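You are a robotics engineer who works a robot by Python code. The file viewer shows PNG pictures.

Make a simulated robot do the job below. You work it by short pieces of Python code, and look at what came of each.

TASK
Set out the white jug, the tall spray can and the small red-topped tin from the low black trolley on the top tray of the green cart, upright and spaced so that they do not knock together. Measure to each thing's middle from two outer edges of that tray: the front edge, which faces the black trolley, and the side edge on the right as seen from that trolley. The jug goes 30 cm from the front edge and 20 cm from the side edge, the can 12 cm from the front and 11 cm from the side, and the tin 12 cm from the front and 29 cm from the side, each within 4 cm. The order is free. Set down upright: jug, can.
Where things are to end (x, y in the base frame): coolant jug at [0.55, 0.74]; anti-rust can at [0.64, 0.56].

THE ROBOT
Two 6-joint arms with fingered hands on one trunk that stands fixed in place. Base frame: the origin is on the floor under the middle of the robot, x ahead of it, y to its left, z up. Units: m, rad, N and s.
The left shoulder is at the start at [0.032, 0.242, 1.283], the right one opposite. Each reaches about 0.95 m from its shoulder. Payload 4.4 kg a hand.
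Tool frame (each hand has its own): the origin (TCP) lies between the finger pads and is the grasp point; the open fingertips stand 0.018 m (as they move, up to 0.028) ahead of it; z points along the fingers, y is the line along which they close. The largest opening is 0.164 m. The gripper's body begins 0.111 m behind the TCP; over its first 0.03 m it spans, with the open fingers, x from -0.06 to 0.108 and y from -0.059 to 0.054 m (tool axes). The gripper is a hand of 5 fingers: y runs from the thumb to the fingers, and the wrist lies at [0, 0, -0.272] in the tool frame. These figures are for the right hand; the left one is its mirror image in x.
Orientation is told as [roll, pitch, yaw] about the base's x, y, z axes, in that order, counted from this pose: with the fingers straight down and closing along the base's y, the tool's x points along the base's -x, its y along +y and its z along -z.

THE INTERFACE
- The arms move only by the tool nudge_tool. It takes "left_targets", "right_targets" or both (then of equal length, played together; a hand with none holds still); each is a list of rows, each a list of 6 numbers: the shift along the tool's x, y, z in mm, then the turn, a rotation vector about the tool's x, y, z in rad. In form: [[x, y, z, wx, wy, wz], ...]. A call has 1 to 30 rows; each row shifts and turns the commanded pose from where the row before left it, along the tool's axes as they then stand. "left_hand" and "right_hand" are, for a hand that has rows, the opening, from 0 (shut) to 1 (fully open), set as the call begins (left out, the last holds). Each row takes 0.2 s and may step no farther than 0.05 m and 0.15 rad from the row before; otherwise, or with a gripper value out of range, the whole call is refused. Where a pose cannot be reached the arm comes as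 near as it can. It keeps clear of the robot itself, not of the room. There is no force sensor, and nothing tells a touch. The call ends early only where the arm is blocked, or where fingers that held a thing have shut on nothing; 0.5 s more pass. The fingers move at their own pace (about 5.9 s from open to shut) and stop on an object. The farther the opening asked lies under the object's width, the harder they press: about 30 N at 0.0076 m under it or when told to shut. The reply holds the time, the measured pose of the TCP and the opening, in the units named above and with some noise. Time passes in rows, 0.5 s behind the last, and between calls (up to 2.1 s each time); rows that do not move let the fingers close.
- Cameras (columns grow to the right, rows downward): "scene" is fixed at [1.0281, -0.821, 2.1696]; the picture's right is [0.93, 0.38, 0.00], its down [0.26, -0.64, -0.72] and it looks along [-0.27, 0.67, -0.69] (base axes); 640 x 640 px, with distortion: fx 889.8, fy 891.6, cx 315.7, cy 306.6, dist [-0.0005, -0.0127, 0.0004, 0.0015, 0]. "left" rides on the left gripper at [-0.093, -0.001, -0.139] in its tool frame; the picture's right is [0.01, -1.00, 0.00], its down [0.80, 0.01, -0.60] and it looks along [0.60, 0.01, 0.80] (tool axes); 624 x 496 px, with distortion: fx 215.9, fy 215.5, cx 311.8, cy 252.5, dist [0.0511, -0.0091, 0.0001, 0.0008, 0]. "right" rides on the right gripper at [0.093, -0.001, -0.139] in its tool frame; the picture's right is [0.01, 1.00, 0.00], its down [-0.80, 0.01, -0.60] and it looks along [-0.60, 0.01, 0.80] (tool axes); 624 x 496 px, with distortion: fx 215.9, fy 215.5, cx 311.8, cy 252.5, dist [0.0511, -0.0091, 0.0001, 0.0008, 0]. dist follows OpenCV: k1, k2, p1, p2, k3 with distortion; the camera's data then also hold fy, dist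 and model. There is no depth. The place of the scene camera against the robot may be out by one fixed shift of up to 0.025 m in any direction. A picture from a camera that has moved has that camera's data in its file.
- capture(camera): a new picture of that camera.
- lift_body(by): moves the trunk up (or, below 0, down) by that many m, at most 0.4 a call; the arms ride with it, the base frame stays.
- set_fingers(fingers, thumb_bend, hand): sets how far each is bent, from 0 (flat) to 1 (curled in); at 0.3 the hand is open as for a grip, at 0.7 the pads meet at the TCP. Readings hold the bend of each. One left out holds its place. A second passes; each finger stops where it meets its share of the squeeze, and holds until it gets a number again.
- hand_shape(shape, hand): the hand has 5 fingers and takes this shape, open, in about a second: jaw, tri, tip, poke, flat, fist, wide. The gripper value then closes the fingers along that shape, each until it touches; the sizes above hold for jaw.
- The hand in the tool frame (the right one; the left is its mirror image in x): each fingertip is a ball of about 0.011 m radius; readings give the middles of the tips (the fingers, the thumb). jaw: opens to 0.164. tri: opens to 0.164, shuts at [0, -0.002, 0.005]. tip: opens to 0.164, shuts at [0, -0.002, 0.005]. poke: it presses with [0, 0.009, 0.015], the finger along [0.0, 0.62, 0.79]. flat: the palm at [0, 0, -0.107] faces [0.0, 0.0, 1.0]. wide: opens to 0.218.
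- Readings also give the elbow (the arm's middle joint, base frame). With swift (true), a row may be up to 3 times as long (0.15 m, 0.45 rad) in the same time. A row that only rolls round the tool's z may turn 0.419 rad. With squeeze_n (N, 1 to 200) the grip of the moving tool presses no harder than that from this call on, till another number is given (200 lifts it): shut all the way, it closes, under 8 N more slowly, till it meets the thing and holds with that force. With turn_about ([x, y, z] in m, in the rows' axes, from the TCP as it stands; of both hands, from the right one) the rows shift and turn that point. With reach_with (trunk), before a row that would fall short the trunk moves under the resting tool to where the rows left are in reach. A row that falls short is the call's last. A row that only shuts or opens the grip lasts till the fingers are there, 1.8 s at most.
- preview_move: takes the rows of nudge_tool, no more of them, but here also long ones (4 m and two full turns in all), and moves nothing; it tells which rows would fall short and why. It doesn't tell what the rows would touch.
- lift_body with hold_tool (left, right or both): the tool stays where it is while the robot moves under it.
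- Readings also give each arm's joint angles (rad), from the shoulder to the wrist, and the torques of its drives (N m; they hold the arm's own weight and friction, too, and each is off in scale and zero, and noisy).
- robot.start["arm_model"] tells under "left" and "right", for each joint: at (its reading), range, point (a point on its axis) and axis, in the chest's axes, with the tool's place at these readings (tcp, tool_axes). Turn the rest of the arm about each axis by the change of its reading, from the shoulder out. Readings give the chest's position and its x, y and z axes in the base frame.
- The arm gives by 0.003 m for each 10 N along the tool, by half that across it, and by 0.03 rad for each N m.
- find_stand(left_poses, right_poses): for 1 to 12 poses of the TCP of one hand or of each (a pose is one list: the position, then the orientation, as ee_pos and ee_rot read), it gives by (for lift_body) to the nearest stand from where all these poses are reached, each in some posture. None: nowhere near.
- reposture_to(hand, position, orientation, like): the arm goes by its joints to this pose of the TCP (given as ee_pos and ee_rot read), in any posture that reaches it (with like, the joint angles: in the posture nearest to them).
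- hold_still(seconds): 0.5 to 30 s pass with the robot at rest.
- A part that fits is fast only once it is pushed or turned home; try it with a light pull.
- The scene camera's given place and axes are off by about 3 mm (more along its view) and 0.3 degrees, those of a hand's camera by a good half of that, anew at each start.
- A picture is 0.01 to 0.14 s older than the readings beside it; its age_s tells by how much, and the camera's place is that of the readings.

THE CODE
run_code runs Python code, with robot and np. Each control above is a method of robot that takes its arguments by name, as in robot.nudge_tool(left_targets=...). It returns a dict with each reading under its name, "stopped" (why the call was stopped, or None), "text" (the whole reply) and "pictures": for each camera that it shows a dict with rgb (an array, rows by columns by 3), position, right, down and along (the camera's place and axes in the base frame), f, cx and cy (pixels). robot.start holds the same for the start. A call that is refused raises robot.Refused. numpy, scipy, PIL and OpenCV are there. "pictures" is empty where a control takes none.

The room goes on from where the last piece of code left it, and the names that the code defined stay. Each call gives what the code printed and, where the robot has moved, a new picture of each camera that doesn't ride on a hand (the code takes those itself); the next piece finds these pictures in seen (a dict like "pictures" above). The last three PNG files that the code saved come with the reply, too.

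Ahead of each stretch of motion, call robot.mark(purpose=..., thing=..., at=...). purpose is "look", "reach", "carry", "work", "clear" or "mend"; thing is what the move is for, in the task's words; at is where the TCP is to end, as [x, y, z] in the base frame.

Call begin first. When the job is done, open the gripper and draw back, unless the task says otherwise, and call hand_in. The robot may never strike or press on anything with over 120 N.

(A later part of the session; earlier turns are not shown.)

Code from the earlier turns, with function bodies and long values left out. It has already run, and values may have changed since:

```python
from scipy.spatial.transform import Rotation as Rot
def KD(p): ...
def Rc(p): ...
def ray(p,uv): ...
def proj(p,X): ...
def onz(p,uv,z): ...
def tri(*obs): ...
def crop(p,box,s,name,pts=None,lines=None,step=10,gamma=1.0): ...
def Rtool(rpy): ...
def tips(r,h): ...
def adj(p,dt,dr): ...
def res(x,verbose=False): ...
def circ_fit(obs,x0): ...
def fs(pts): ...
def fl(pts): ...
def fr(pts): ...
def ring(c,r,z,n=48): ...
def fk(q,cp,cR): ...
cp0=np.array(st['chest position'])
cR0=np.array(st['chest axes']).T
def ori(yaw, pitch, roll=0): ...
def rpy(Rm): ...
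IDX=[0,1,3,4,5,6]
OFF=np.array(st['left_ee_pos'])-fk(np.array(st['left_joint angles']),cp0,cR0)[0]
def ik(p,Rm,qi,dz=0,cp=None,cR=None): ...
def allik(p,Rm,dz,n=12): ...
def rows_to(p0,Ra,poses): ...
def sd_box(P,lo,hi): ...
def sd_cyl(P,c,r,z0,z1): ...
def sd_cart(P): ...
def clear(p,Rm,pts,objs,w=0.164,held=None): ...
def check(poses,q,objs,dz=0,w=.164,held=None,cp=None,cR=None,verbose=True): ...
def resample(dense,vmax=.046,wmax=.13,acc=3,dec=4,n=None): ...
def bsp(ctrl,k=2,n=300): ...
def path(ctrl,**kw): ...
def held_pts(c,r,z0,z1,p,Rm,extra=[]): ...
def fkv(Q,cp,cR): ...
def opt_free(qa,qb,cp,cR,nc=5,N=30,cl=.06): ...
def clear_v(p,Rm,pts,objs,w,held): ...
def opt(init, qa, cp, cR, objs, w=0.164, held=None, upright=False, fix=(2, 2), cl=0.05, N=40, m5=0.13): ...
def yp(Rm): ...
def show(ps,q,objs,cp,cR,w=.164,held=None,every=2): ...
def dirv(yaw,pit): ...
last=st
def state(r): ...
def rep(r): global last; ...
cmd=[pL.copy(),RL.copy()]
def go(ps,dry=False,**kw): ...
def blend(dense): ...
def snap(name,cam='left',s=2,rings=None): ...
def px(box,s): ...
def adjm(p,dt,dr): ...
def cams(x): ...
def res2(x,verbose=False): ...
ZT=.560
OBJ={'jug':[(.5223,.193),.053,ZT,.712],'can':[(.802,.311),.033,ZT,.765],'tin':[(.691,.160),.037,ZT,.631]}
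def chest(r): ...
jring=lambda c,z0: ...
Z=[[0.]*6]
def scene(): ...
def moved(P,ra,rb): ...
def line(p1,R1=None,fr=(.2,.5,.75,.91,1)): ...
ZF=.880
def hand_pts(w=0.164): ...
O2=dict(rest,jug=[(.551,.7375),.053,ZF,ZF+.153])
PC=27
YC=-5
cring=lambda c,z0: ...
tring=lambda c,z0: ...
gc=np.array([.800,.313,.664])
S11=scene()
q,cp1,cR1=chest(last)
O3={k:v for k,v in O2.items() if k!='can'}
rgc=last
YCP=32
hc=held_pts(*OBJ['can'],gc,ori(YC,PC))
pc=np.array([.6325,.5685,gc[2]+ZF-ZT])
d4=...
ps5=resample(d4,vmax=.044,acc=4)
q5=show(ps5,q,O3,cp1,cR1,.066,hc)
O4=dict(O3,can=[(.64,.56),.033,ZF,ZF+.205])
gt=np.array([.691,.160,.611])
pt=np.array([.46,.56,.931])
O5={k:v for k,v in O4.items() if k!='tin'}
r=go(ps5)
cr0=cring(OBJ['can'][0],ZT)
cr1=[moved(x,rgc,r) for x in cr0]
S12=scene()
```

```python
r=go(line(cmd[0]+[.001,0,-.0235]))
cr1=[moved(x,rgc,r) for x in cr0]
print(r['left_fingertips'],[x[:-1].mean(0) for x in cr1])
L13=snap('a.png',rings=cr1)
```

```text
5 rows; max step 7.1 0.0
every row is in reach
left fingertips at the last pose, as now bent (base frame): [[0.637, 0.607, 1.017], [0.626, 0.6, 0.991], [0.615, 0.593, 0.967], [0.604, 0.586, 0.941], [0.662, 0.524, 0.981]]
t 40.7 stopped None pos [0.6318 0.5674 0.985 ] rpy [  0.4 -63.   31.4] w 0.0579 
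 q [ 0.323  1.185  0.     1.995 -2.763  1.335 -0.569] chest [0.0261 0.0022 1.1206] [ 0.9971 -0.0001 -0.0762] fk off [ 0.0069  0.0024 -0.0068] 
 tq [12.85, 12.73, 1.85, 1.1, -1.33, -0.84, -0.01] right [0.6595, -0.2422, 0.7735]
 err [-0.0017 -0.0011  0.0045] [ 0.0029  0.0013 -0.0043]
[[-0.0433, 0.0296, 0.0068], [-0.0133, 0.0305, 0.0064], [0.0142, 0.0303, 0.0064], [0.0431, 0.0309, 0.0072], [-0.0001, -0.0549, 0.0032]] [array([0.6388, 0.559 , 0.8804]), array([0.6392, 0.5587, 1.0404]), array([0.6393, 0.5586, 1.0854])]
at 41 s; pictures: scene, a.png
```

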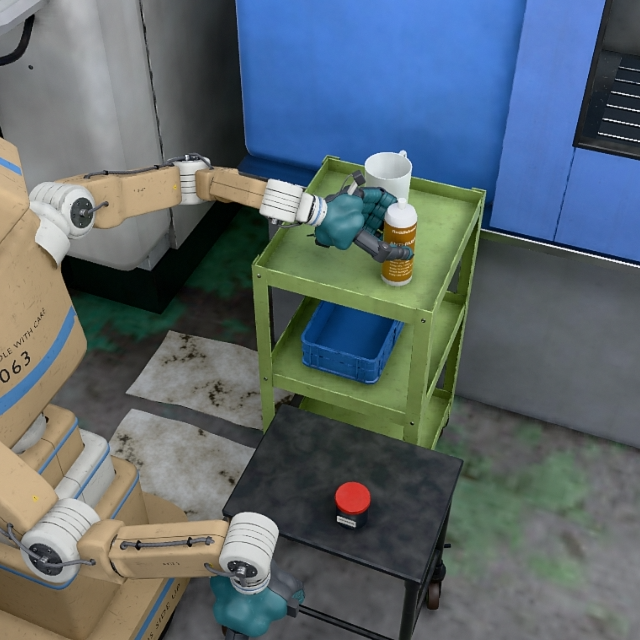

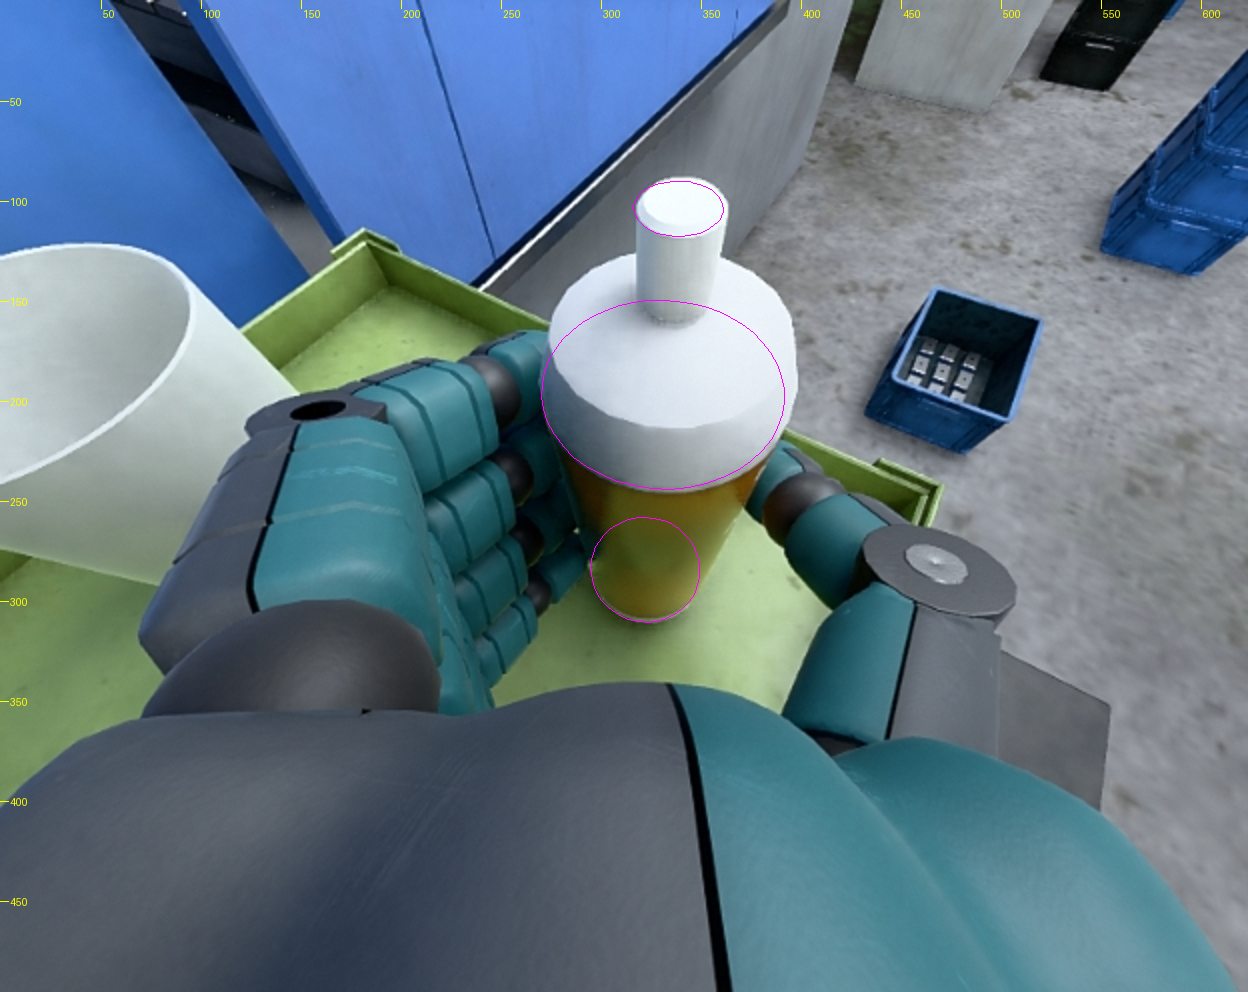

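```python
q,cp1,cR1=chest(last)
PTN=70;YT=-44;YTP=20
Rt=ori(YT,PTN)
gt=np.array([.691,.160,.607])-.004*Rt[:,2]+.004*Rt[:,1]
pret=gt-.085*dirv(YT,78)
print(gt,pret)
p0=cmd[0].copy()
O4=dict(O3,can=[(.639,.559),.033,ZF,ZF+.205])
d5=opt([[*p0,YCP,PC],[*(p0-.075*dirv(YCP+3,27)),YCP,PC],[.545,.45,1.04,27,30],[.58,.33,1.04,0,35],[.62,.23,.95,-22,48],[.66,.18,.82,-38,62],[*pret,YT,PTN]],q,cp1,cR1,O4,.12,fix=(2,1),m5=.09)
q6=show(resample(d5),q,O4,cp1,cR1,.12)
ps7=path([[*pret,YT,PTN],[*gt,YT,PTN]],vmax=.028,acc=1,dec=3)
q7=show(ps7,q6,O4,cp1,cR1,.11)
cpH=cp0+OFF
print(ik(gt+[0,0,.16],Rt,q7,0,cpH,cR0)[:2])
ht=held_pts(*OBJ['tin'],gt,Rt);O5={k:v for k,v in O4.items() if k!='tin'}
pt=np.array([.457,.566,gt[2]+ZF-ZT]);gu=gt+[0,0,.16]
d6=opt([[*gu,YT,PTN],[.64,.2,.87,-35,PTN],[.56,.3,1.0,-15,PTN],[.49,.46,1.05,10,PTN],[*(pt+[0,0,.08]),YTP,PTN],[*(pt+[0,0,.02]),YTP,PTN]],q7,cpH,cR0,O5,.07,ht,True,fix=(1,2),m5=.09)
q8=show(resample(d6),q7,O5,cpH,cR0,.07,ht)
show(path([[*pt,YTP,PTN],[*(pt+[-.01,0,.08]),YTP,PTN],[.41,.50,1.08,YTP,PTN]]),q8,dict(O5,tin=[(.46,.56),.037,ZF,ZF+.071]),cpH,cR0,.11)
go(resample(d5)+ps7,dry=True)
```

```text
[0.6928 0.1638 0.6108] [0.6801 0.1761 0.6939]
len 0.674 cost 8.6
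0 [0.628 0.565 0.986] (32, 27) [ 0.32  1.2   2.01 -2.75  1.35 -0.55] hand-can 0.016
2 [0.592 0.533 1.009] (33, 27) [ 0.3   1.3   2.17 -2.69  1.47 -0.42] hand-can 0.032
4 [0.551 0.458 1.025] (31, 30) [ 0.44  1.17  2.37 -2.66  1.81 -0.47] hand-can 0.053
6 [0.563 0.378 1.031] (17, 32) [ 0.54  1.02  2.42 -2.6   1.82 -0.64] hand-cart 0.054
8 [0.573 0.311 1.002] (3, 34) [ 0.51  0.87  2.42 -2.56  1.73 -0.84] hand-cart 0.054
10 [0.571 0.26  0.929] (-8, 39) [ 0.42  0.63  2.38 -2.59  1.69 -1.12] arm-cart 0.050
12 [0.587 0.229 0.847] (-17, 48) [ 0.4   0.43  2.19 -2.61  1.69 -1.44] arm-cart 0.059
14 [0.627 0.207 0.778] (-28, 58) [ 0.51  0.32  1.86 -2.62  1.7  -1.73] arm-cart 0.067
16 [0.663 0.187 0.725] (-38, 66) [ 0.65  0.26  1.51 -2.65  1.68 -1.99] hand-tin 0.082
18 [0.678 0.177 0.698] (-43, 69) [ 0.72  0.22  1.32 -2.69  1.65 -2.12] hand-tin 0.053
19 [0.68  0.176 0.694] (-44, 70) [ 0.73  0.21  1.3  -2.7   1.64 -2.13] hand-tin 0.050
{'hand-cart': (0.048, 0), 'hand-tin': (0.05, 19), 'hand-jug': (0.045, 0), 'hand-can': (0.016, 0), 'arm-cart': (0.05, 10)} max dq 0.19
0 [0.681 0.175 0.685] (-44, 70) [ 0.73  0.21  1.28 -2.71  1.62 -2.14] hand-tin 0.039
2 [0.688 0.168 0.64 ] (-44, 70) [ 0.73  0.18  1.15 -2.73  1.49 -2.18] hand-tin 0.015
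4 [0.692 0.164 0.614] (-44, 70) [ 0.74  0.16  1.06 -2.74  1.42 -2.21] hand-tin 0.015
5 [0.693 0.164 0.611] (-44, 70) [ 0.74  0.16  1.05 -2.75  1.41 -2.21] hand-trolley 0.015
{'hand-trolley': (0.015, 5), 'hand-tin': (0.015, 5)} max dq 0.07
(array([ 0.7429,  0.1479,  0.    ,  0.9264, -2.7424,  1.3528, -2.2379]), np.float64(5.972908405100185e-10))
len 0.612 cost 7.2
0 [0.688 0.168 0.776] (-44, 70) [ 0.72  0.15  0.98 -2.74  1.38 -2.23] hand-cart 0.146
2 [0.662 0.196 0.813] (-43, 70) [ 0.63  0.21  1.23 -2.71  1.54 -2.17] hand-cart 0.121
4 [0.623 0.242 0.879] (-37, 70) [ 0.55  0.33  1.54 -2.62  1.74 -1.99] hand-cart 0.073
6 [0.59  0.292 0.947] (-26, 70) [ 0.52  0.5   1.76 -2.48  1.87 -1.7 ] hand-cart 0.056
8 [0.563 0.347 1.   ] (-11, 70) [ 0.51  0.7   1.89 -2.33  1.92 -1.37] hand-cart 0.053
10 [0.535 0.413 1.022] (3, 70) [ 0.44  0.94  1.94 -2.19  1.86 -1.09] hand-can 0.050
12 [0.5   0.494 1.018] (15, 70) [ 0.25  1.24  1.93 -2.02  1.62 -0.92] held-cart 0.047
14 [0.463 0.558 0.993] (20, 70) [-0.03  1.52  1.89 -1.85  1.27 -0.88] hand-cart 0.055
16 [0.457 0.567 0.956] (20, 70) [-0.07  1.44  1.87 -1.94  1.26 -0.91] held-cart 0.025
17 [0.457 0.566 0.951] (20, 70) [-0.07  1.42  1.87 -1.95  1.26 -0.91] held-cart 0.020
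{'hand-cart': (0.033, 17), 'hand-jug': (0.058, 15), 'hand-can': (0.049, 11), 'held-cart': (0.02, 17)} max dq 0.19
ERR 3 0.009435984392103565
ERR 4 0.020274363002315297
ERR 5 0.02614956282749506
ERR 6 0.028920042703737478
ERR 7 0.029717815739422004
0 [0.456 0.566 0.939] (20, 70) [-0.07  1.38  1.87 -1.99  1.27 -0.92] hand-tin 0.012
2 [0.446 0.558 0.987] (20, 70) [-0.16  1.65  1.93 -1.79  1.12 -0.83] hand-tin 0.025
4 [0.439 0.521 1.045] (21, 72) [-0.17  1.93  2.02 -1.59  1.06 -0.71] hand-tin 0.074
6 [0.432 0.495 1.072] (21, 72) [-0.06  1.93  2.09 -1.57  1.17 -0.65] hand-tin 0.104
7 [0.431 0.491 1.076] (21, 72) [-0.05  1.93  2.1  -1.56  1.19 -0.64] hand-tin 0.108
{'hand-cart': (0.022, 1), 'hand-jug': (0.05, 0), 'hand-tin': (0.012, 0)} max dq 0.28
26 rows; max step 44.8 0.127
every row is in reach
left fingertips at the last pose, as now bent (base frame): [[0.742, 0.156, 0.62], [0.723, 0.175, 0.61], [0.704, 0.193, 0.6], [0.684, 0.212, 0.59], [0.654, 0.124, 0.609]]
at 41 s; pictures: scene
```

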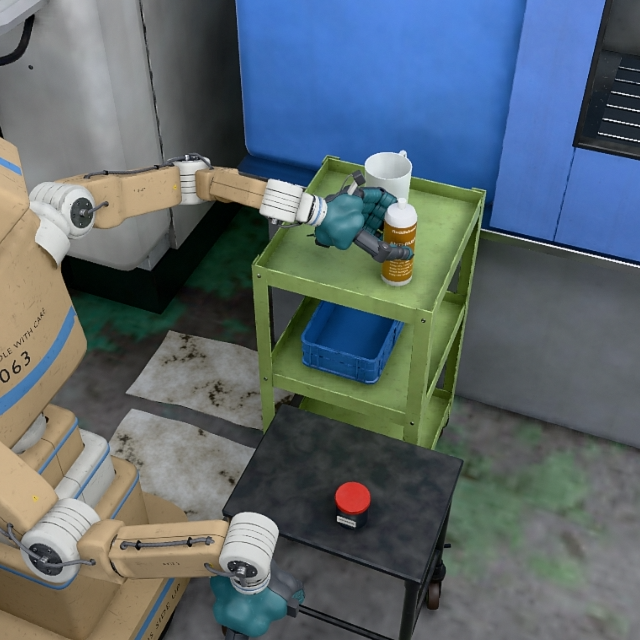

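```python
k=next(i for i,(p,M) in enumerate(d5) if np.linalg.norm(p-p0)>.115)
psa=resample(d5[:k+1],vmax=.04,acc=2,dec=1);psb=resample(d5[k:],acc=1)
robot.mark(purpose='clear',thing='tall spray can',at=[float(v) for v in psa[-1][0]])
r=robot.nudge_tool(left_targets=Z,left_hand=0.73);rep(r);print(r['left_fingertips'])
assert r['left_grip_width']>.105
r=go(psa)
assert r and not r['stopped']
robot.mark(purpose='reach',thing='small red-topped tin',at=[float(v) for v in gt])
r=go(psb)
L14=snap('a.png',rings=tring(OBJ['tin'][0],ZT))
S14=scene();crop(S14,(280,120,500,320),4,'b.png',lines=[proj(S14,x) for x in jring((.55,.74),ZF)+cring((.64,.56),ZF)])
```

```text
t 43.1 stopped None pos [0.6313 0.5676 0.9815] rpy [ -0.1 -62.8  32.1] w 0.119 
 q [ 0.319  1.183  0.     1.993 -2.761  1.332 -0.565] chest [0.0265 0.0025 1.1205] [ 0.9971 -0.0002 -0.0765] fk off [ 0.0064  0.0022 -0.0065] 
 tq [14.29, 14.35, 2.07, 1.96, -1.91, -1.01, -0.14] right [0.6599, -0.2419, 0.7735]
[[-0.0432, 0.0713, 0.0058], [-0.0137, 0.0712, 0.0058], [0.0139, 0.0705, 0.0059], [0.0431, 0.0709, 0.0061], [0.0007, -0.0749, 0.0028]]
5 rows; max step 36.6 0.023
every row is in reach
left fingertips at the last pose, as now bent (base frame): [[0.54, 0.562, 1.056], [0.528, 0.555, 1.031], [0.517, 0.547, 1.007], [0.505, 0.539, 0.981], [0.601, 0.428, 1.02]]
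t 44.6 stopped None pos [0.5557 0.4891 1.0238] rpy [  0.2 -60.9  33.2] w 0.1189 
 q [ 0.368  1.264  0.     2.325 -2.662  1.693 -0.396] chest [0.0263 0.0022 1.1205] [ 0.9971  0.     -0.0764] fk off [ 0.0055  0.0032 -0.0047] 
 tq [12.82, 12.31, 1.81, -0.61, -1.92, -0.51, -0.17] right [0.6601, -0.2414, 0.7737]
 err [-0.0038 -0.0004  0.0037] [ 0.0005 -0.0008 -0.0012]
16 rows; max step 45.9 0.13
every row is in reach
left fingertips at the last pose, as now bent (base frame): [[0.758, 0.197, 0.704], [0.738, 0.216, 0.694], [0.719, 0.235, 0.685], [0.7, 0.254, 0.675], [0.627, 0.121, 0.692]]
t 48.3 stopped None pos [0.6758 0.1761 0.6956] rpy [ -0.2 -19.7 -44.2] w 0.1189 
 q [ 0.724  0.216  0.     1.323 -2.698  1.653 -2.131] chest [0.0265 0.0008 1.1208] [ 0.997  -0.0001 -0.0777] fk off [ 0.0057  0.0021 -0.0074] 
 tq [21.95, 2.72, 1.75, 8.7, 0.22, -0.78, 0.0] right [0.6598, -0.2425, 0.7742]
 err [-0.0043 -0.      0.0017] [ 0.0015  0.0056 -0.0041]
at 48 s; pictures: scene, a.png, b.png
```

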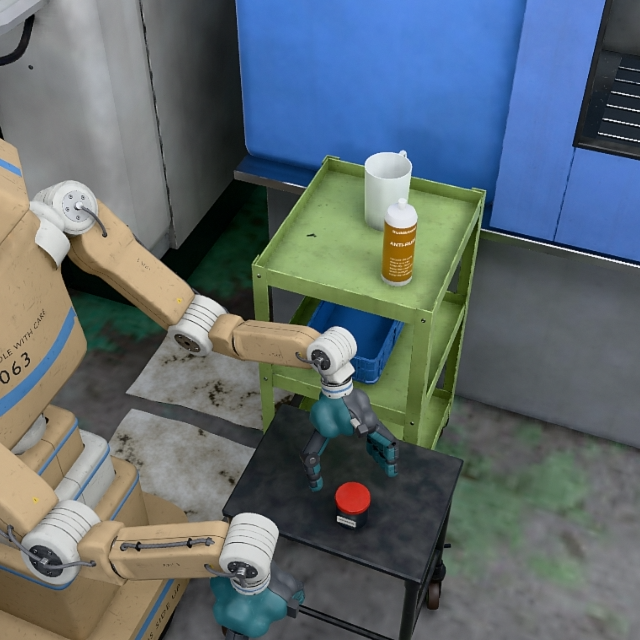

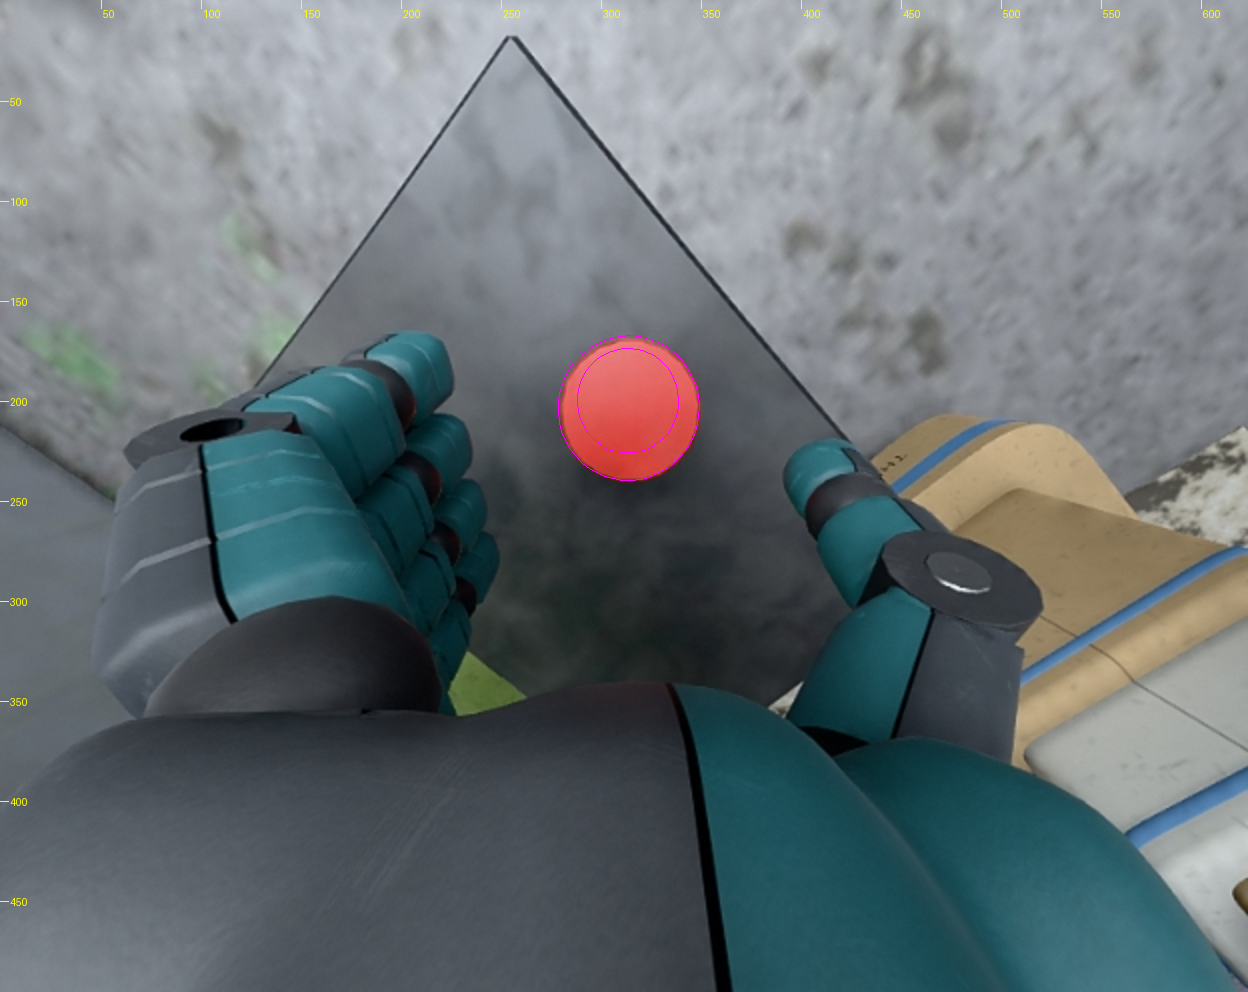

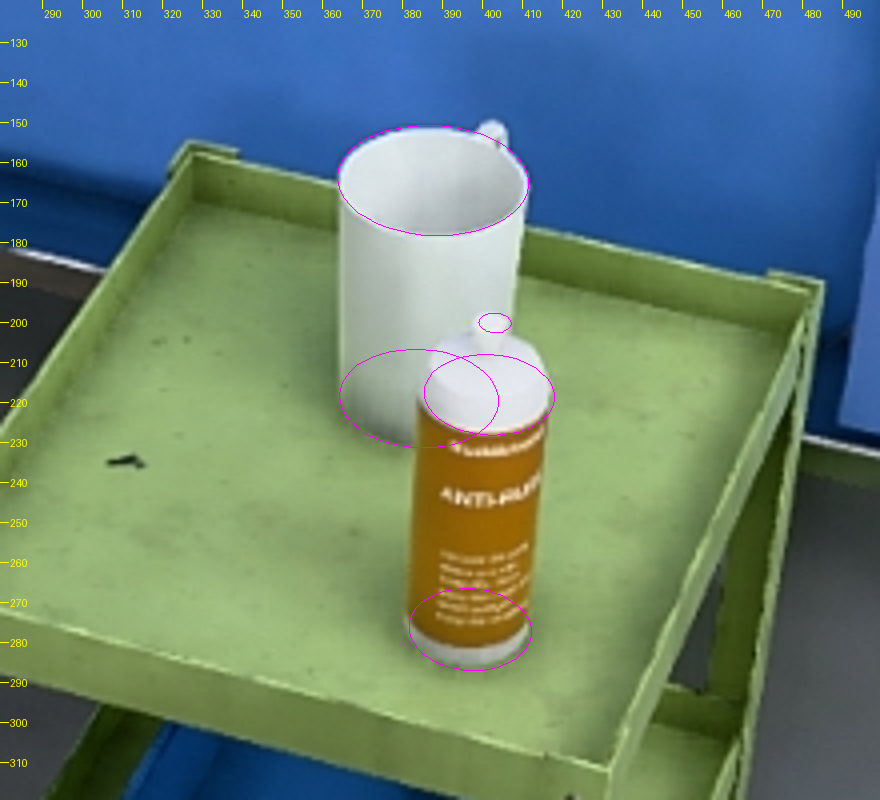

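```python
cmd[0]=cmd[0]+[-.0035,0,.0017]
ps7=path([[*cmd[0],YT,PTN],[*(gt+[-.003,.003,.035]),YT,PTN],[*gt,YT,PTN]],vmax=.028,acc=1,dec=3)
r=go(ps7,left_hand=0.65)
L15=snap('a.png',rings=tring(OBJ['tin'][0],ZT))
S15=scene();crop(S15,(260,390,460,570),5,'b.png',lines=[proj(S15,x) for x in tring(OBJ['tin'][0],ZT)])
```

```text
6 rows; max step 23.6 0.0
every row is in reach
left fingertips at the last pose, as now bent (base frame): [[0.774, 0.185, 0.619], [0.755, 0.204, 0.609], [0.736, 0.222, 0.6], [0.716, 0.241, 0.59], [0.643, 0.109, 0.607]]
t 50.7 stopped None pos [0.6952 0.164  0.6091] rpy [ -0.2 -19.7 -44.2] w 0.1057 
 q [ 0.747  0.162  0.     1.026 -2.744  1.395 -2.22 ] chest [0.0267 0.0006 1.1208] [ 0.997   0.     -0.0779] fk off [ 0.0065  0.0016 -0.0067] 
 tq [23.27, 3.14, 1.9, 8.57, 0.42, -0.73, -0.11] right [0.66, -0.2427, 0.7742]
 err [ 0.0024  0.0002 -0.0017] [ 0.0022  0.0063 -0.0041]
at 51 s; pictures: scene, a.png, b.png
```

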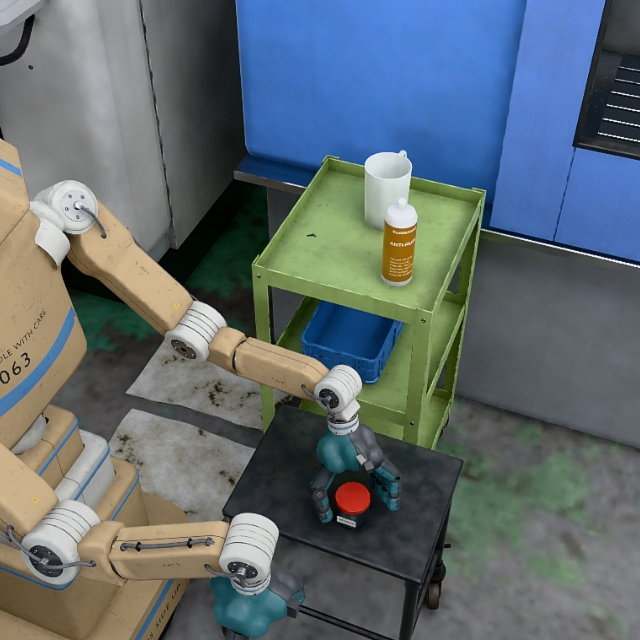

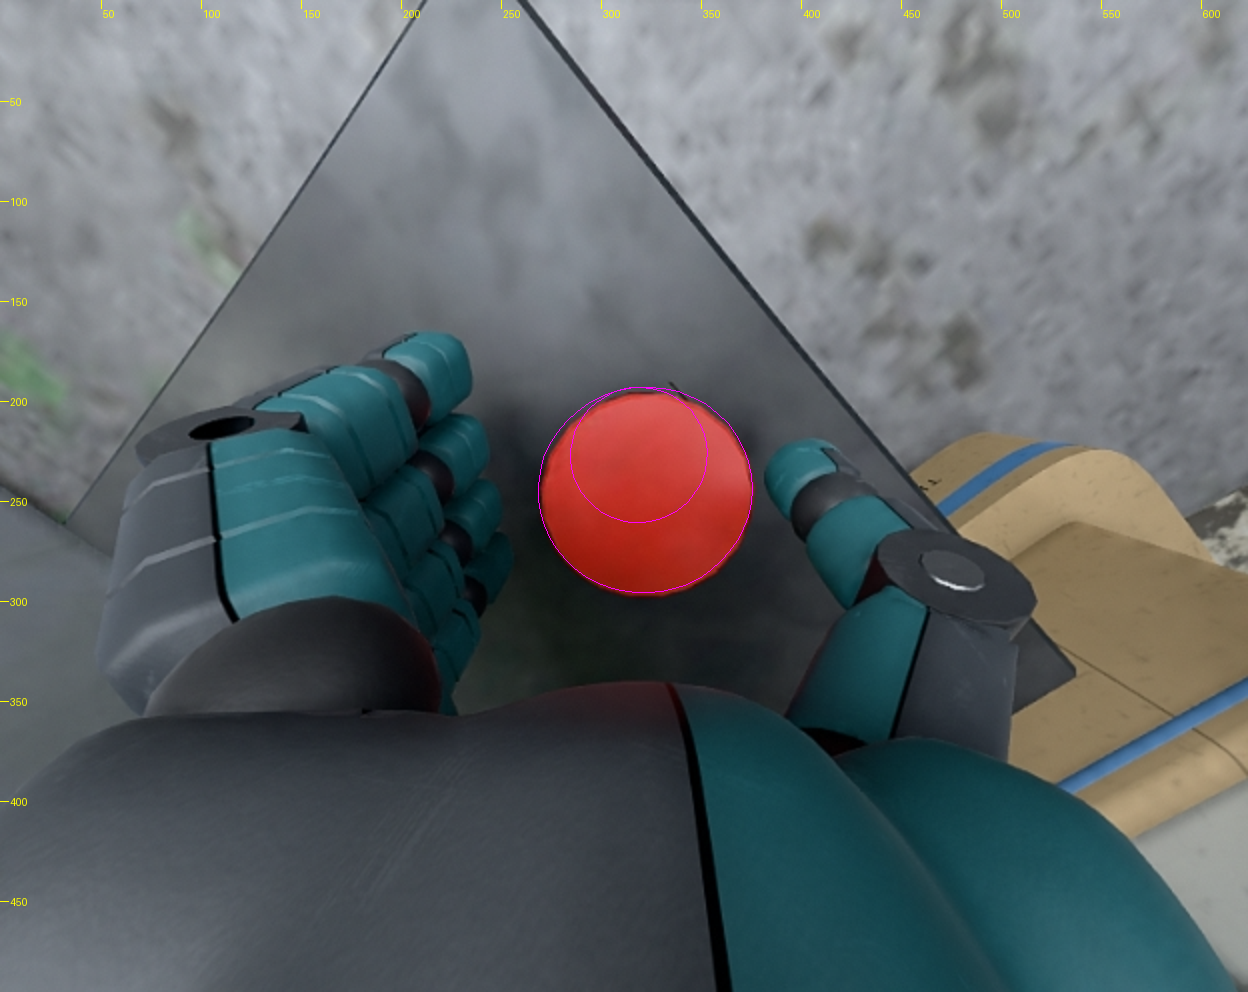

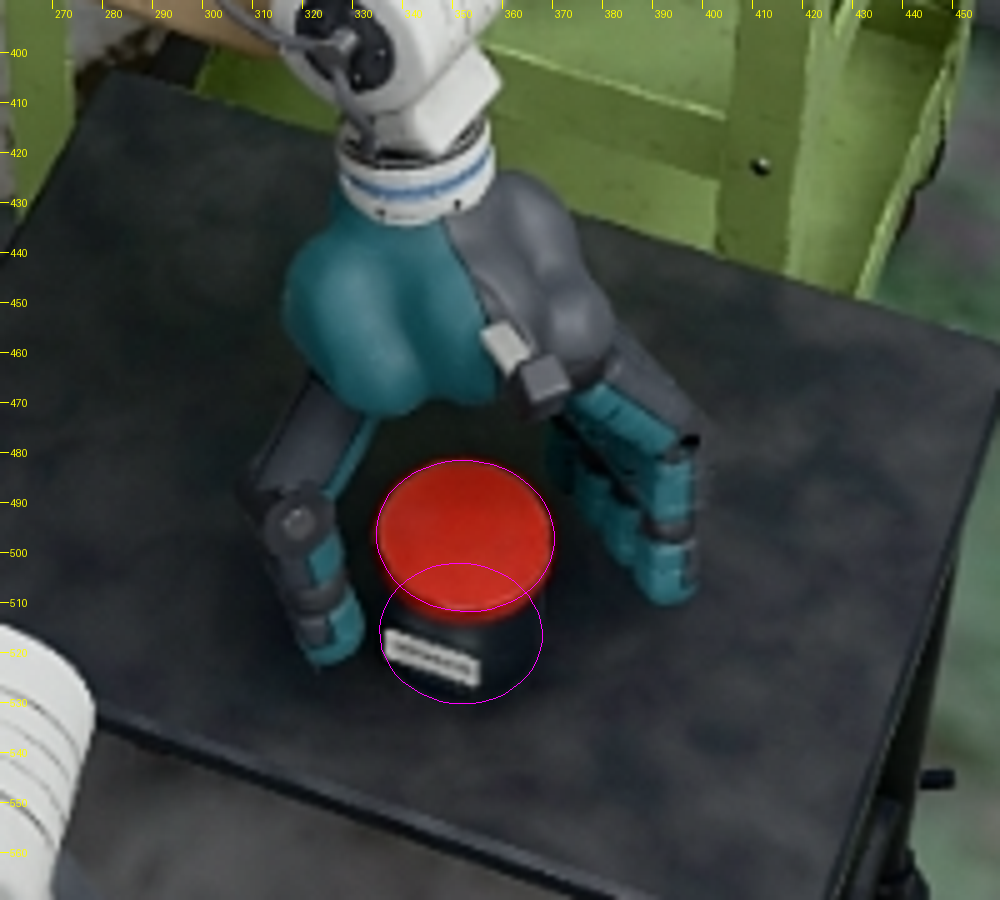

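```python
r=robot.nudge_tool(left_targets=Z,left_hand=0.0,squeeze_n=25);rep(r);print(r['left_fingertips'],r['left_bend'])
L16=snap('a.png',rings=tring(OBJ['tin'][0],ZT))
S16=scene();crop(S16,(260,390,460,570),5,'b.png',lines=[proj(S16,x) for x in tring(OBJ['tin'][0],ZT)])
```

```text
t 55.2 stopped None pos [0.6952 0.1642 0.609 ] rpy [ -0.1 -19.7 -44.2] w 0.0585 
 q [ 0.747  0.162  0.     1.026 -2.745  1.393 -2.22 ] chest [0.0266 0.0006 1.1208] [ 0.997   0.     -0.0778] fk off [ 0.006   0.0016 -0.0069] 
 tq [22.88, 2.03, 1.79, 8.62, 0.32, -0.78, -0.07] right [0.6599, -0.2427, 0.7742]
[[-0.0427, 0.0298, 0.007], [-0.0138, 0.0291, 0.0068], [0.0142, 0.0286, 0.0067], [0.0438, 0.029, 0.0075], [0.0005, -0.0563, 0.0025]] [0.61, 0.5]
at 55 s; pictures: scene, a.png, b.png
```

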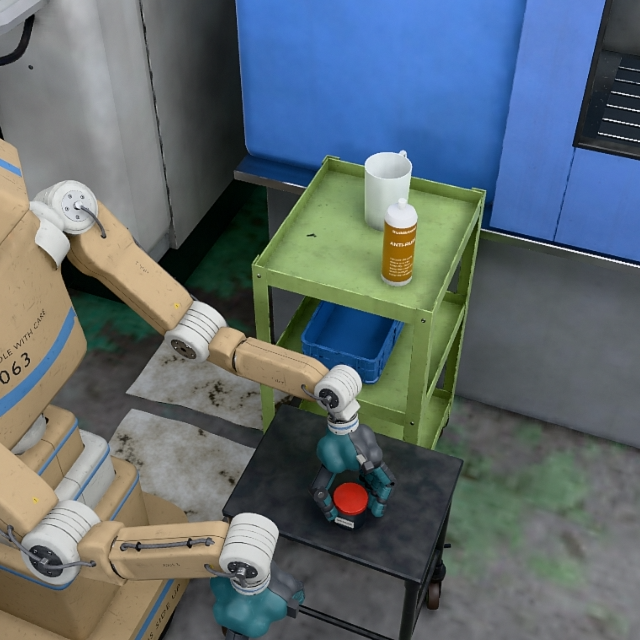

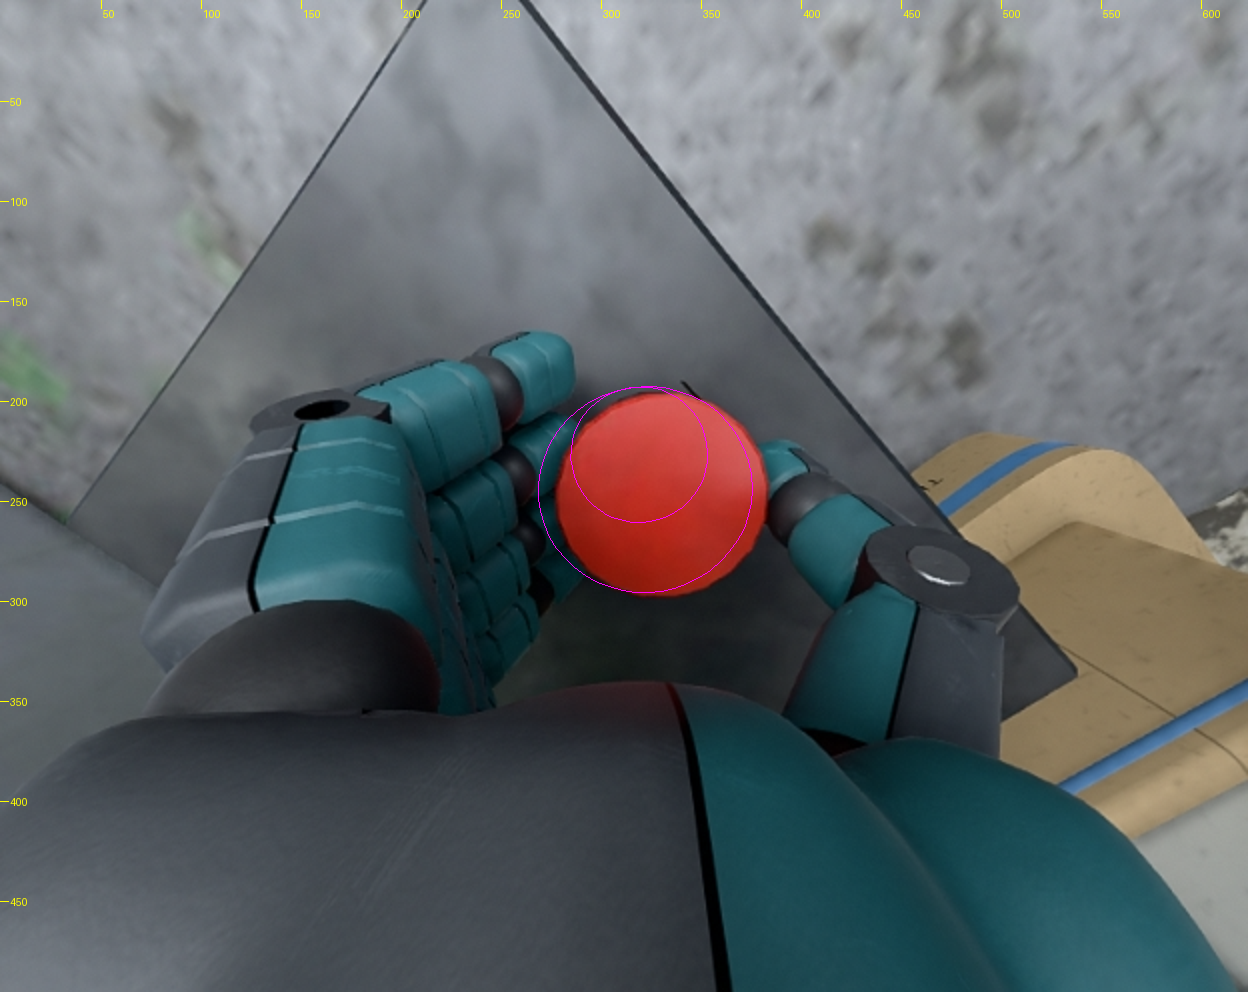

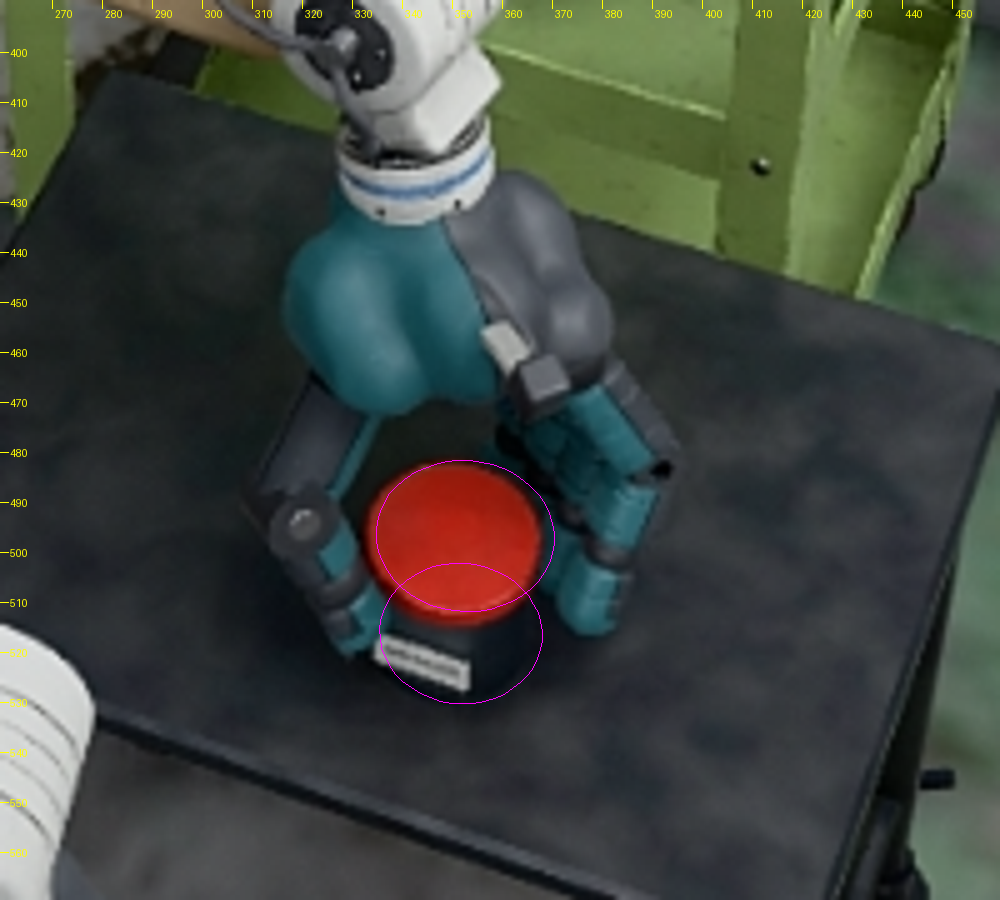

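```python
rgt=last
OBJ['tin'][0]=(.6865,.1567)
pg,Rg,qg,_,_=state(rgt)
ht=held_pts(*OBJ['tin'],pg,Rt)
offt=Rt.T@(np.array([.6865,.1567,ZT])-pg)
for up in (0,.04,.08):
    for yaw in (10,18,25,32):
        M=ori(yaw,PTN);p=np.array([.46,.56,ZF])-M@offt;s=''
        for d in ([0,0,0],[0,-.005,.08],[-.02,-.06,.14]):
            qq,e,pts=ik(p+d,M,[.1,1.2,0,1.9,-2.1,1.4,-.8],0,cpH+[0,0,up],cR0);s+=str(qq[[1,3,4,5]].round(2))+('ERR' if e>1e-3 else '')
        c=clear(p,M,pts,O5,.11)
        print(up,yaw,p.round(3),s,'%.3f %.3f %.3f'%(c['hand-cart'],c['hand-can'],c['hand-jug']))
```

```text
0 10 [0.459 0.571 0.929] [ 1.38  1.81 -1.92  1.2 ][ 1.73  1.85 -1.62  1.05][ 1.93  1.99 -1.49  1.06]ERR 0.013 0.078 0.040
0 18 [0.457 0.571 0.929] [ 1.35  1.84 -1.99  1.25][ 1.68  1.88 -1.72  1.13][ 1.93  2.03 -1.55  1.09]ERR 0.013 0.079 0.044
0 25 [0.456 0.571 0.929] [ 1.32  1.86 -2.06  1.32][ 1.62  1.91 -1.8   1.23][ 1.93  2.06 -1.59  1.12]ERR 0.013 0.083 0.051
0 32 [0.455 0.57  0.929] [ 1.28  1.87 -2.12  1.39][ 1.56  1.92 -1.87  1.34][ 1.93  2.08 -1.62  1.16]ERR 0.013 0.087 0.060
0.04 10 [0.459 0.571 0.929] [ 1.24  1.77 -2.03  1.22][ 1.53  1.84 -1.79  1.16][ 1.93  2.02 -1.56  0.93]ERR 0.013 0.078 0.040
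0.04 18 [0.457 0.571 0.929] [ 1.22  1.8  -2.1   1.27][ 1.5   1.87 -1.87  1.22][ 1.93  2.05 -1.63  0.97]ERR 0.013 0.079 0.044
0.04 25 [0.456 0.571 0.929] [ 1.19  1.82 -2.17  1.33][ 1.46  1.89 -1.94  1.3 ][ 1.85  2.08 -1.71  1.09] 0.013 0.083 0.051
0.04 32 [0.455 0.57  0.929] [ 1.16  1.83 -2.23  1.39][ 1.41  1.91 -2.01  1.38][ 1.66  2.1  -1.83  1.34] 0.013 0.087 0.060
0.08 10 [0.459 0.571 0.929] [ 1.12  1.72 -2.12  1.22][ 1.37  1.82 -1.93  1.21][ 1.71  2.04 -1.75  1.04] 0.013 0.078 0.040
0.08 18 [0.457 0.571 0.929] [ 1.1   1.75 -2.2   1.27][ 1.35  1.85 -2.    1.26][ 1.63  2.07 -1.85  1.18] 0.013 0.079 0.044
0.08 25 [0.456 0.571 0.929] [ 1.08  1.77 -2.27  1.32][ 1.31  1.87 -2.07  1.33][ 1.54  2.08 -1.92  1.31] 0.013 0.083 0.051
0.08 32 [0.455 0.57  0.929] [ 1.05  1.78 -2.33  1.37][ 1.27  1.88 -2.13  1.4 ][ 1.46  2.1  -1.99  1.44] 0.013 0.087 0.060
at 55 s; pictures: none, as the robot has not moved
```

```python
YTP=22;Mp=ori(YTP,PTN);pt=np.array([.46,.56,ZF])-Mp@offt
robot.mark(purpose='carry',thing='small red-topped tin',at=[float(v) for v in pt])
r=robot.lift_body(by=0.22);rep(r);print(r['left_fingertips'])
tr0=tring(OBJ['tin'][0],ZT);tr1=[moved(x,rgt,r) for x in tr0]
L17=snap('a.png',rings=tr1)
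q,cp2,cR2=chest(r)
pn,Rn=state(r)[:2]
print(pn-cmd[0],Rot.from_matrix(Rn@cmd[1].T).as_rotvec())
cmd[0]=pn.copy()
if Rot.from_matrix(Rn@cmd[1].T).magnitude()>.015: cmd[1]=Rn.copy()
d6=opt([[*pn,YT,PTN],[.64,.21,.91,-35,PTN],[.56,.3,1.0,-15,PTN],[.49,.46,1.05,10,PTN],[*(pt+[0,0,.08]),YTP,PTN],[*(pt+[0,0,.02]),YTP,PTN]],q,cp2,cR2,O5,.07,ht,True,fix=(1,2),m5=.09)
ps8=resample(blend(d6),vmax=.044,acc=3)
q8=show(ps8,q,O5,cp2,cR2,.07,ht)
go(ps8,dry=True)
```

```text
t 58.6 stopped None pos [0.6959 0.1643 0.8284] rpy [  0.1 -19.8 -44.1] w 0.0585 
 q [ 0.742  0.148  0.     0.918 -2.744  1.346 -2.244] chest [ 0.0133 -0.0005  1.3402] [ 0.9999  0.     -0.0138] fk off [ 0.0053  0.0031 -0.0067] 
 tq [24.23, 3.16, 1.83, 10.02, 0.46, -0.69, 0.03] right [0.659, -0.2419, 0.9915]
[[-0.0427, 0.0298, 0.007], [-0.0138, 0.0291, 0.0068], [0.0142, 0.0286, 0.0067], [0.0438, 0.029, 0.0075], [0.0005, -0.0563, 0.0025]]
[0.0031 0.0005 0.2176] [ 0.0035  0.0009 -0.0014]
len 0.569 cost 6.1
0 [0.694 0.17  0.833] (-43, 70) [ 0.73  0.16  0.95 -2.73  1.37 -2.23] hand-cart 0.147
2 [0.676 0.206 0.861] (-38, 70) [ 0.65  0.21  1.17 -2.72  1.48 -2.11] hand-cart 0.109
4 [0.636 0.26  0.909] (-25, 70) [ 0.53  0.31  1.49 -2.7   1.65 -1.85] hand-cart 0.057
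6 [0.594 0.307 0.956] (-11, 70) [ 0.45  0.43  1.74 -2.65  1.78 -1.54] hand-cart 0.061
8 [0.562 0.357 0.999] (3, 70) [ 0.41  0.6   1.88 -2.55  1.87 -1.24] hand-cart 0.052
10 [0.535 0.43  1.021] (15, 70) [ 0.35  0.84  1.91 -2.38  1.82 -1.  ] held-cart 0.052
12 [0.5   0.503 1.014] (20, 70) [ 0.18  1.1   1.9  -2.19  1.6  -0.9 ] held-cart 0.045
14 [0.466 0.56  0.986] (22, 70) [-0.02  1.28  1.85 -2.07  1.35 -0.91] hand-cart 0.051
16 [0.457 0.571 0.954] (22, 70) [-0.06  1.23  1.81 -2.12  1.3  -0.95] held-cart 0.025
17 [0.457 0.571 0.949] (22, 70) [-0.07  1.21  1.81 -2.13  1.3  -0.96] held-cart 0.020
{'hand-cart': (0.031, 17), 'hand-jug': (0.057, 16), 'hand-can': (0.052, 11), 'held-cart': (0.02, 17)} max dq 0.17
18 rows; max step 41.1 0.121
every row is in reach
left fingertips at the last pose, as now bent (base frame): [[0.484, 0.613, 0.959], [0.459, 0.603, 0.949], [0.434, 0.593, 0.94], [0.409, 0.583, 0.93], [0.477, 0.519, 0.948]]
at 59 s; pictures: scene, a.png
```

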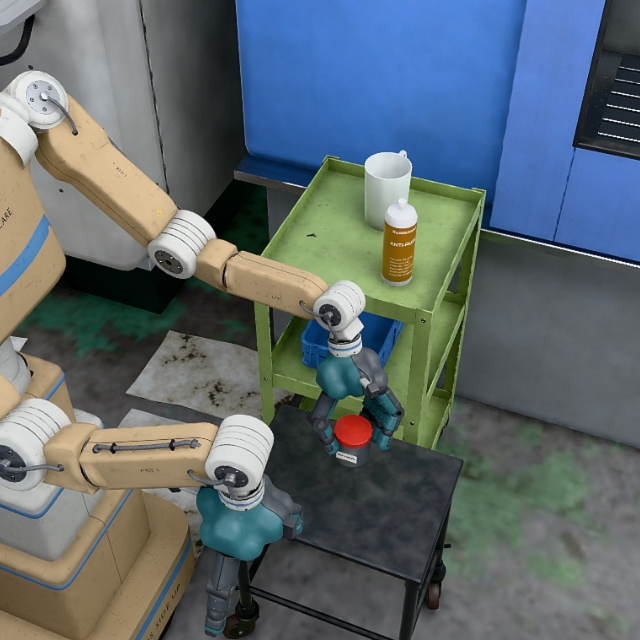

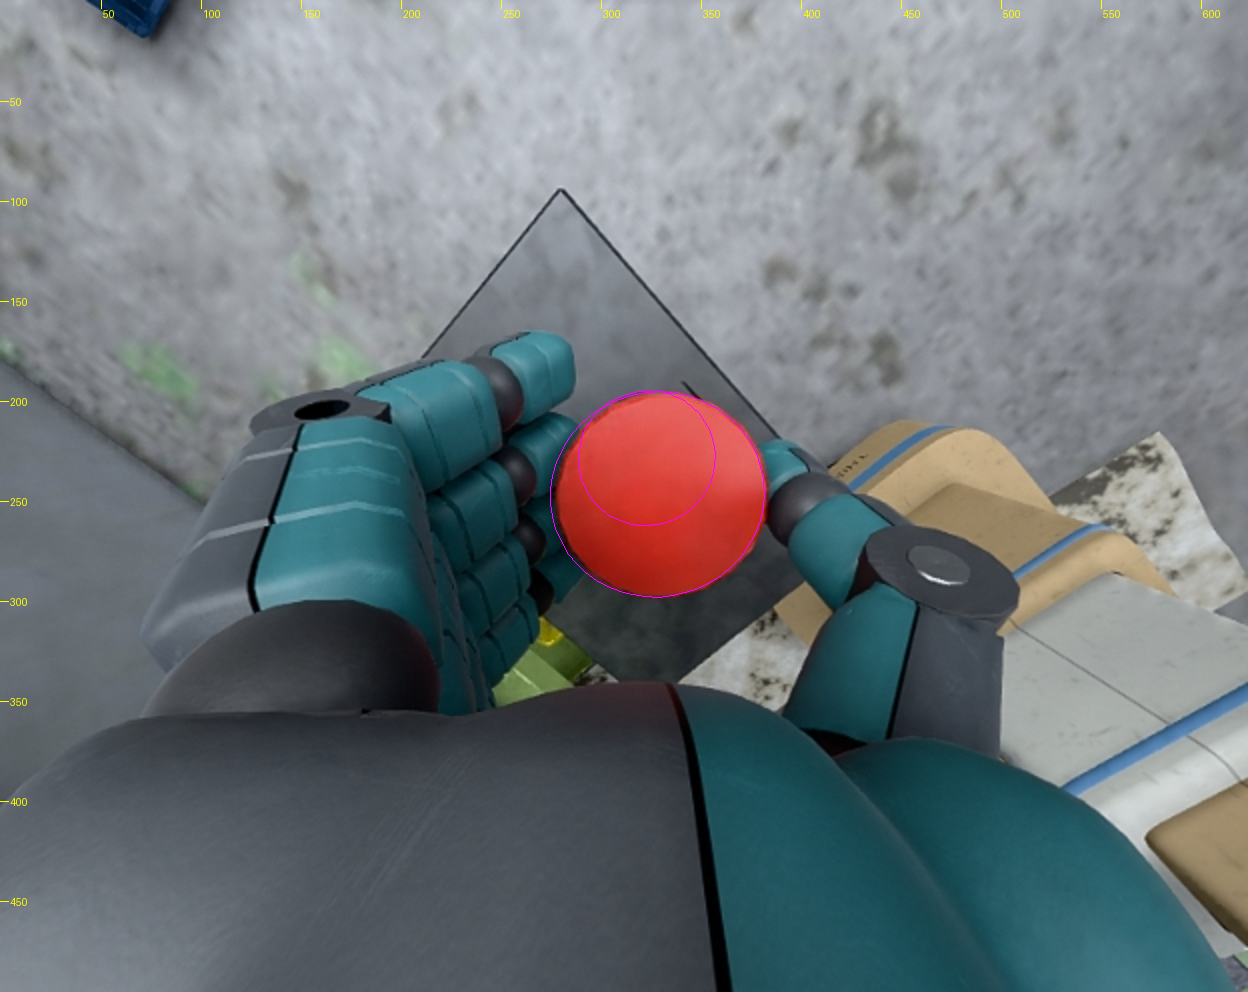

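```python
r=go(ps8)
tr1=[moved(x,rgt,r) for x in tr0]
print(r['left_fingertips'],[x[:-1].mean(0) for x in tr1])
L18=snap('a.png',rings=tr1)
S18=scene();crop(S18,(240,120,500,330),4,'b.png',lines=[proj(S18,x) for x in tr1])
```

```text
18 rows; max step 41.1 0.121
every row is in reach
left fingertips at the last pose, as now bent (base frame): [[0.484, 0.613, 0.959], [0.459, 0.603, 0.949], [0.434, 0.593, 0.94], [0.409, 0.583, 0.93], [0.477, 0.519, 0.948]]
t 62.5 stopped None pos [0.4554 0.5742 0.9499] rpy [  0.2 -19.9  21.7] w 0.0585 
 q [-0.061  1.206  0.     1.808 -2.142  1.302 -0.963] chest [0.0104 0.0035 1.3403] [ 0.9999  0.0001 -0.0114] fk off [ 0.0052  0.0022 -0.0042] 
 tq [11.3, 16.33, 1.94, 2.83, -0.75, -0.68, 0.0] right [0.6591, -0.2437, 0.9942]
 err [-0.0013  0.0032  0.0009] [ 0.0027  0.0033 -0.0046]
[[-0.0427, 0.0298, 0.007], [-0.0138, 0.0291, 0.0068], [0.0142, 0.0286, 0.0067], [0.0438, 0.029, 0.0075], [0.0005, -0.0563, 0.0025]] [array([0.4587, 0.5631, 0.9718]), array([0.4588, 0.5635, 0.9008])]
at 63 s; pictures: scene, a.png, b.png
```

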